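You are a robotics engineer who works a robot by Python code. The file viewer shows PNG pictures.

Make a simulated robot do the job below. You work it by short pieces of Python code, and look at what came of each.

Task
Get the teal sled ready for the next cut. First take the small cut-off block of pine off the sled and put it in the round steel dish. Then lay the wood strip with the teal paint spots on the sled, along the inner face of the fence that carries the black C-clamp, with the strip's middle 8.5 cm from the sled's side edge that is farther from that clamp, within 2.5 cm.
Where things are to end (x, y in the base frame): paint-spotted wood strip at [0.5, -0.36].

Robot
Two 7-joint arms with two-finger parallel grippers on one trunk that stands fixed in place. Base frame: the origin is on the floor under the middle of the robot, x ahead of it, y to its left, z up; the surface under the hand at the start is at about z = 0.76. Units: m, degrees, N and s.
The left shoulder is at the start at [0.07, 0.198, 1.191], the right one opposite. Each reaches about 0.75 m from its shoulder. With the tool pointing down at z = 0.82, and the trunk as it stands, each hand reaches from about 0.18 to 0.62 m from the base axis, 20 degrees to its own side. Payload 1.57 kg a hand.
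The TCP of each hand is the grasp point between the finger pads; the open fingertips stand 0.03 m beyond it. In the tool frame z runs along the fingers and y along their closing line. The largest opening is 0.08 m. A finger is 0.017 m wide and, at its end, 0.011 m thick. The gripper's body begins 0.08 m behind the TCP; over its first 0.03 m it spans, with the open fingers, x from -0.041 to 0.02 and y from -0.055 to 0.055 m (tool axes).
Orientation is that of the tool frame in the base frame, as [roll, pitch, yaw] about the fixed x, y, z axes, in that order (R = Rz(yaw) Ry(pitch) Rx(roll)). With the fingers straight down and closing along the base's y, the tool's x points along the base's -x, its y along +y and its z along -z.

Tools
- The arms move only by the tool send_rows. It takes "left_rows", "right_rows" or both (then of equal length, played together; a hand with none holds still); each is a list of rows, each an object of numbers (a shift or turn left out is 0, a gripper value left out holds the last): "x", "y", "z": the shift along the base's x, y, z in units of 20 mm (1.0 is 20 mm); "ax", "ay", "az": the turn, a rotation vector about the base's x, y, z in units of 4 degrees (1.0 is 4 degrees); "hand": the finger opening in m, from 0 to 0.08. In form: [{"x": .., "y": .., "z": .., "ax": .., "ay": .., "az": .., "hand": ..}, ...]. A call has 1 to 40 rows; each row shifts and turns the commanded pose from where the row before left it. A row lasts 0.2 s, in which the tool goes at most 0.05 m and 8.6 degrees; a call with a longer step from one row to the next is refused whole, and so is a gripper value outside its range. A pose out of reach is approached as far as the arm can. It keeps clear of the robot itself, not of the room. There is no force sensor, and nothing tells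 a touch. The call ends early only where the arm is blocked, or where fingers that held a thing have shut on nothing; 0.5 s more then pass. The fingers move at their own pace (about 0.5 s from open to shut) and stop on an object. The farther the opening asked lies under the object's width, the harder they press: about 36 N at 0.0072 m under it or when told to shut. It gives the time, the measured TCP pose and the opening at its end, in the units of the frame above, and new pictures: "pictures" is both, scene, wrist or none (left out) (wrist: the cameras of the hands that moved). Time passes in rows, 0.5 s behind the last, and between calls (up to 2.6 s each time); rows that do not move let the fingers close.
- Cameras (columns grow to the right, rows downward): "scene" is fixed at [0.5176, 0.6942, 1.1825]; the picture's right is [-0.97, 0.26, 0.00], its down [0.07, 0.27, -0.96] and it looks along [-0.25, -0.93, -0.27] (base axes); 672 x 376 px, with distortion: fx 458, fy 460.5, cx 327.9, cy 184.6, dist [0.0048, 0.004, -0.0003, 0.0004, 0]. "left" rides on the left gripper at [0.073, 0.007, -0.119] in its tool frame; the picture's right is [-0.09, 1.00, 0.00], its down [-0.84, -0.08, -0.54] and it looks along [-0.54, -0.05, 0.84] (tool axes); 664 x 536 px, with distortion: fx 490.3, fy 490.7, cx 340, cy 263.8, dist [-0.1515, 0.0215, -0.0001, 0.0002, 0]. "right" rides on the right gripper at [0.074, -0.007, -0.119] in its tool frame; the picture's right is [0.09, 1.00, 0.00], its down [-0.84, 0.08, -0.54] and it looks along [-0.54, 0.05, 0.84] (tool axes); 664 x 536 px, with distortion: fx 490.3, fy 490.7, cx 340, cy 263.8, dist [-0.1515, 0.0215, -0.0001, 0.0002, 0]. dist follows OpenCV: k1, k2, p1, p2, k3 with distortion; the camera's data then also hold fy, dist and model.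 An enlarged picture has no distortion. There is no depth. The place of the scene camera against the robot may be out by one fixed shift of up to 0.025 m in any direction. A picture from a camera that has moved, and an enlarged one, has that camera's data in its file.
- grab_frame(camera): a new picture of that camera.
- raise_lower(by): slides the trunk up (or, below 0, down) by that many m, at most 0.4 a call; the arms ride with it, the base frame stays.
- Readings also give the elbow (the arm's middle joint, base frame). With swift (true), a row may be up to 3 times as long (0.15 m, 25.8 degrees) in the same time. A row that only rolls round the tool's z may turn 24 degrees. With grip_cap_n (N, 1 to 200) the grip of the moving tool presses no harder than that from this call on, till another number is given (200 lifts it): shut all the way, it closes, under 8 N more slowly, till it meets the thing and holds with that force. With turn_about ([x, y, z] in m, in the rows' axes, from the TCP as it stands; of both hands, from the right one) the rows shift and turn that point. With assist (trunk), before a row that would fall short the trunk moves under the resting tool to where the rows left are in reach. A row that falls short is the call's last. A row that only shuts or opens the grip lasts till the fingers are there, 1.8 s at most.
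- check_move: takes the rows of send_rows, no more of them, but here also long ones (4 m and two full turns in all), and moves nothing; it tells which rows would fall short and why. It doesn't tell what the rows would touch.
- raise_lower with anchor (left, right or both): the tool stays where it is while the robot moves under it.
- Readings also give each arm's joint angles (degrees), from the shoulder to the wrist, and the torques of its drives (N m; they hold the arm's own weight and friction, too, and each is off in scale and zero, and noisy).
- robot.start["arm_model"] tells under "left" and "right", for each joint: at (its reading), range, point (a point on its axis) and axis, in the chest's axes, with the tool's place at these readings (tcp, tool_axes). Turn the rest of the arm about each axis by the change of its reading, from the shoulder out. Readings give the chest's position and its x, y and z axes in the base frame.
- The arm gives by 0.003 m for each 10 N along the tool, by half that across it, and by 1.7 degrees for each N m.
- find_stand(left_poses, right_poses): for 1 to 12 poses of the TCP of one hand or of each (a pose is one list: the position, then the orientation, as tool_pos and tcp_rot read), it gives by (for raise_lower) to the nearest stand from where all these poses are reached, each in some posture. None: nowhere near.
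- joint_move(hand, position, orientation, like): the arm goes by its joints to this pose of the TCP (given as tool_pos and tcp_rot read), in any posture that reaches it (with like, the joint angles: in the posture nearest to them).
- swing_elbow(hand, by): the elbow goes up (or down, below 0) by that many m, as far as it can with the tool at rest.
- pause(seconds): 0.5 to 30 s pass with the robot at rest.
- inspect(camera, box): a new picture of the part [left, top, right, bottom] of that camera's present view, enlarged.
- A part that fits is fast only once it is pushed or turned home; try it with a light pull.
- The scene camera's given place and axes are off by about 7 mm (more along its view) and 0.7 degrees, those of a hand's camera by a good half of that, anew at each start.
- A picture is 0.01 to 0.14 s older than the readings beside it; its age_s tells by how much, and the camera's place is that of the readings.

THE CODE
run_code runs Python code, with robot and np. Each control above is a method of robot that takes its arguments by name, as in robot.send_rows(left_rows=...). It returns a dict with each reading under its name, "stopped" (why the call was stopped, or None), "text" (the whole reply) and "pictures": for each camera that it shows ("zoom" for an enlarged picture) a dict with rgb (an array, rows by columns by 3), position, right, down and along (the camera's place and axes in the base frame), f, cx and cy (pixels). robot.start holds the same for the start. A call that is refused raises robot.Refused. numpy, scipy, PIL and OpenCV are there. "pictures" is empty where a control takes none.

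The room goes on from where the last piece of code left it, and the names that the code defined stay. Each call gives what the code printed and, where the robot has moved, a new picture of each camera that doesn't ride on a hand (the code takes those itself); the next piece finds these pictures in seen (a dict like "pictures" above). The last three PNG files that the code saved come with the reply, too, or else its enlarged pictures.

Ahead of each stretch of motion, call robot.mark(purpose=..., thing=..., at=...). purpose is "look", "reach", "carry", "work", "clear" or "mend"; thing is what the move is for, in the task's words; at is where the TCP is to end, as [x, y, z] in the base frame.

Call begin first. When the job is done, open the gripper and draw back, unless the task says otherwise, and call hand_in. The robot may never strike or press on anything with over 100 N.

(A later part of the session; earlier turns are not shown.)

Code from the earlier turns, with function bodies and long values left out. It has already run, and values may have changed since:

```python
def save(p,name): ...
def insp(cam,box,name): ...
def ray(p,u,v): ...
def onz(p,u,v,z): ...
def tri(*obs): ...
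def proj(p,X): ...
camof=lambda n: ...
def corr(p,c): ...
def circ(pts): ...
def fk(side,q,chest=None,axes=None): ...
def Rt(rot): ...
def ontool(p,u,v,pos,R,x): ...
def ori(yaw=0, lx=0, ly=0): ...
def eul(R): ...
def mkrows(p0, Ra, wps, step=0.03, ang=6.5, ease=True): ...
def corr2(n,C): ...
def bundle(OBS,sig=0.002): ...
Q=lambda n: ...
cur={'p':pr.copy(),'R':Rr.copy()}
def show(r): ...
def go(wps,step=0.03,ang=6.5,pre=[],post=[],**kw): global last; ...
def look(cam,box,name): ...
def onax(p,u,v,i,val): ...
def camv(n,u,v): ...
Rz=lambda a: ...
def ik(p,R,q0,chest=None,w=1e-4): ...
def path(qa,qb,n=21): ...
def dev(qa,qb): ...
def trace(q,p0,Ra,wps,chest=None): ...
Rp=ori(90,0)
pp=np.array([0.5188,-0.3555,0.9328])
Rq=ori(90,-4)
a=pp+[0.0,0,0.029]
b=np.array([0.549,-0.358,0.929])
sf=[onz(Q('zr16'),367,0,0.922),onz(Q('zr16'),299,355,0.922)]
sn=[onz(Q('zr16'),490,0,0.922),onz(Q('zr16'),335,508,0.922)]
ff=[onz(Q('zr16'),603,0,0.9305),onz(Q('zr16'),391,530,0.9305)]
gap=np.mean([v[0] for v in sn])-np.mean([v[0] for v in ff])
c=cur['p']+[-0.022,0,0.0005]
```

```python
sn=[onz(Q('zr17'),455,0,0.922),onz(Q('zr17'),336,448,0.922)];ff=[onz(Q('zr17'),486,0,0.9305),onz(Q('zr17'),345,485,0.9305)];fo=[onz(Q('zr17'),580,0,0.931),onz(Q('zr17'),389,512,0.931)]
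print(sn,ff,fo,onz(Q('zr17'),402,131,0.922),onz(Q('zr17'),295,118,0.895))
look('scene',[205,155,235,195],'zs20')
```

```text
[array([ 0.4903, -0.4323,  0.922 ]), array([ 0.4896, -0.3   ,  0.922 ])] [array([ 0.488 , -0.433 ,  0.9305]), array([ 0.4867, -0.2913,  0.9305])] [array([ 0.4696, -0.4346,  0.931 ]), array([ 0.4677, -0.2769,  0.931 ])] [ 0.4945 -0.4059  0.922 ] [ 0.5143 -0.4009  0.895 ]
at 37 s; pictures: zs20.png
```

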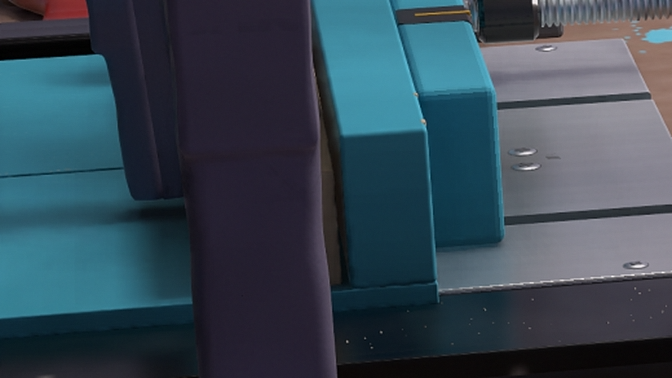

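```python
c=cur['p']+[-0.0028,0,0]
robot.mark(purpose='work',thing='wood strip with the teal paint spots',at=[float(v) for v in c])
if go([(c,Rq)],step=0.003):
    look('scene',[205,155,235,195],'zs21')
    look('right',[280,0,600,460],'zr18')
```

```text
cmd [ 0.5242 -0.358   0.9295] [176.  -0. -90.]
stopped None
t 37.5
right_tool_pos [0.5259, -0.3585, 0.93]
right_tcp_rot [176.0, 0.0, -90.0]
right_gripper_width 0.0
right_joint angles [88.6, 48.2, -67.0, 46.2, -106.7, 108.7, 85.6]
right_joint torques [11.08, 0.2, 4.8, 1.92, 1.04, 0.75, 0.07]
right_elbow [0.2558, -0.3672, 1.0771]
left_tool_pos [0.5122, 0.0523, 1.019]
chest position [0.0036, -0.0011, 1.0702]
at 38 s; pictures: scene, zs21.png, zr18.png
```

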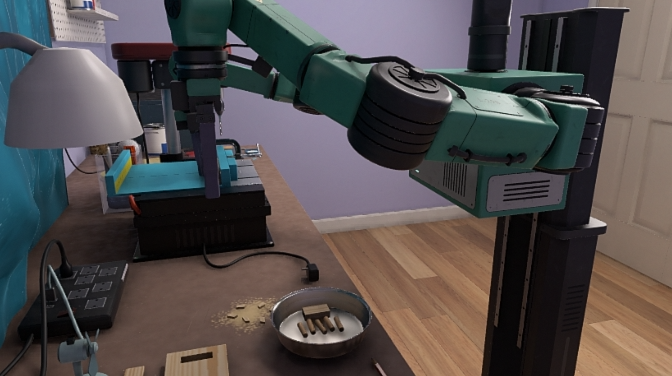

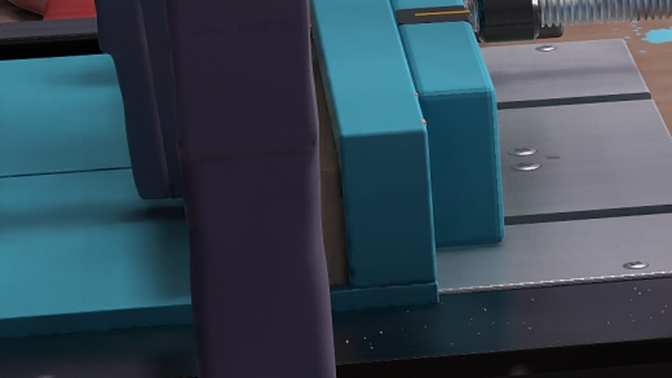

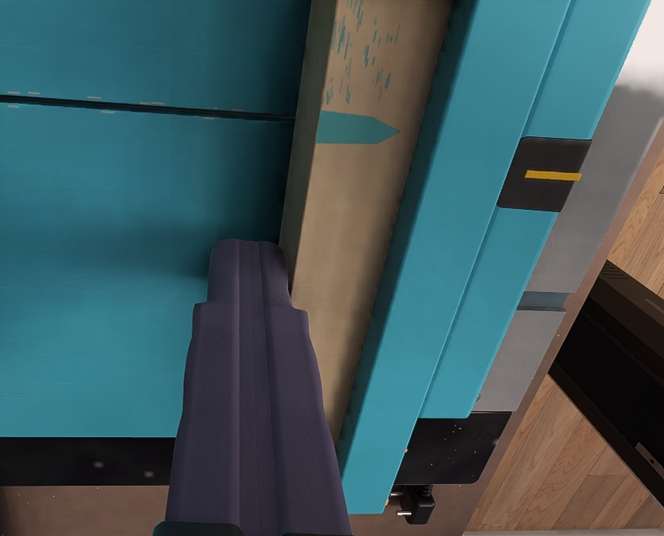

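```python
e=np.array([0.545,-0.358,1.0]);Re=ori(90,3)
robot.mark(purpose='clear',thing='wood strip with the teal paint spots',at=[0.545,-0.358,1.12])
if go([([0.534,-0.358,0.936],Rq,0.0),([0.542,-0.358,0.978],ori(90,1),0.0),(e,Re,0.08)],step=0.016,grip_cap_n=200):
    last=robot.raise_lower(by=0.12);show(last)
    look('right',None,'ri11')
    look('scene',[175,130,255,200],'zs22')
    look('right',[300,0,520,170],'zr19')
```

```text
cmd [ 0.545 -0.358  1.   ] [-177.    0.  -90.]
stopped None
t 39.2
right_tool_pos [0.5458, -0.3593, 0.9993]
right_tcp_rot [-177.1, 0.0, -90.0]
right_gripper_width 0.08
right_joint angles [98.1, 44.2, -66.1, 39.3, -109.6, 109.8, 82.4]
right_joint torques [12.52, -1.9, 4.15, 1.82, 0.66, -0.06, 0.01]
right_elbow [0.264, -0.3542, 1.1089]
left_tool_pos [0.5118, 0.0526, 1.0191]
chest position [0.0031, -0.0007, 1.0702]
stopped None
t 41.2
right_tool_pos [0.5466, -0.3603, 1.1178]
right_tcp_rot [-177.1, 0.0, -90.0]
right_gripper_width 0.08
right_joint angles [98.0, 44.3, -66.2, 39.5, -109.5, 109.7, 82.6]
right_joint torques [13.02, -1.61, 4.34, 1.72, 0.67, 0.1, -0.02]
right_elbow [0.2612, -0.3554, 1.2286]
left_tool_pos [0.5118, 0.0534, 1.1389]
chest position [0.0044, -0.0011, 1.1906]
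at 41 s; pictures: scene, ri11.png, zs22.png, zr19.png
```

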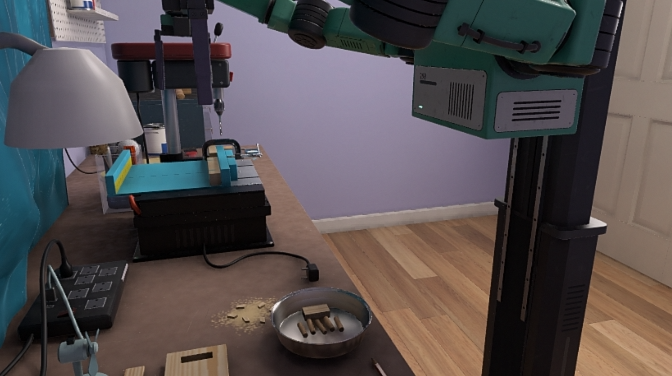

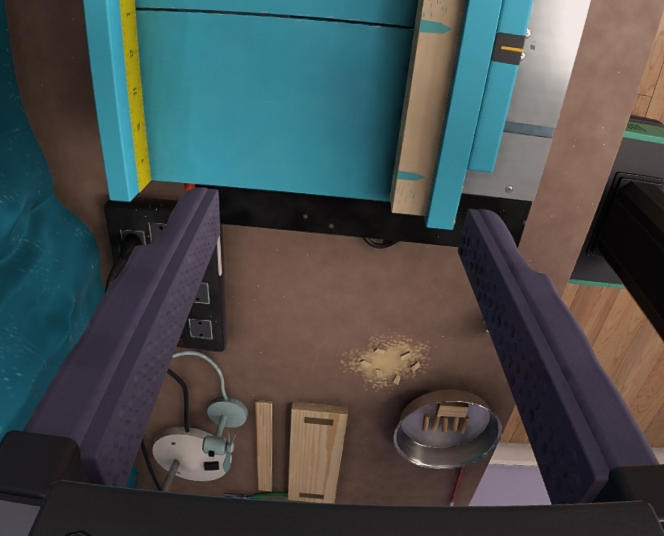

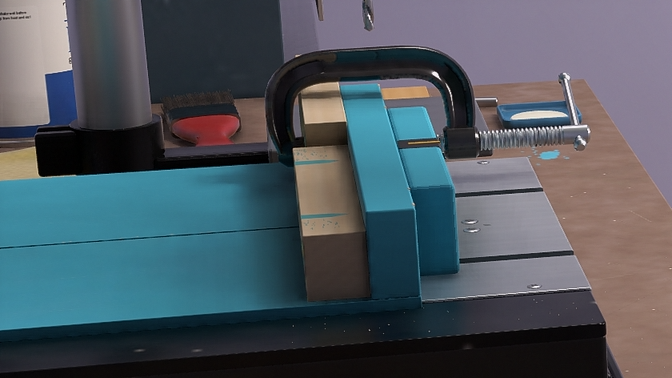

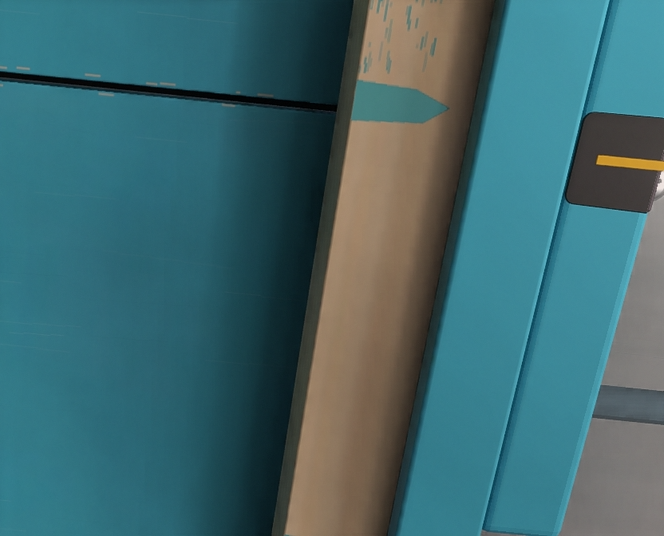

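```python
t1=onz(Q('zr19'),451,108,0.922);t2=onz(Q('ri11'),424,178,0.922);ed=onz(Q('ri11'),385,201,0.895)
e1=onz(Q('ri11'),392,212,0.922);e2=onz(Q('ri11'),425,215,0.922)
print('middle',(e1[0]+e2[0])/2,(t1[1]+t2[1])/2,'edge',ed[1],'distance',ed[1]-(t1[1]+t2[1])/2,'by end',ed[1]-(e1[1]-0.0777))
```

```text
middle 0.5000696116426371 -0.35795156595049316 edge -0.2767209123929252 distance 0.08123065355756798 by end 0.08257309849798955
at 41 s; pictures: none, as the robot has not moved
```

Request:
hand_in()

```text
Handed in.
```

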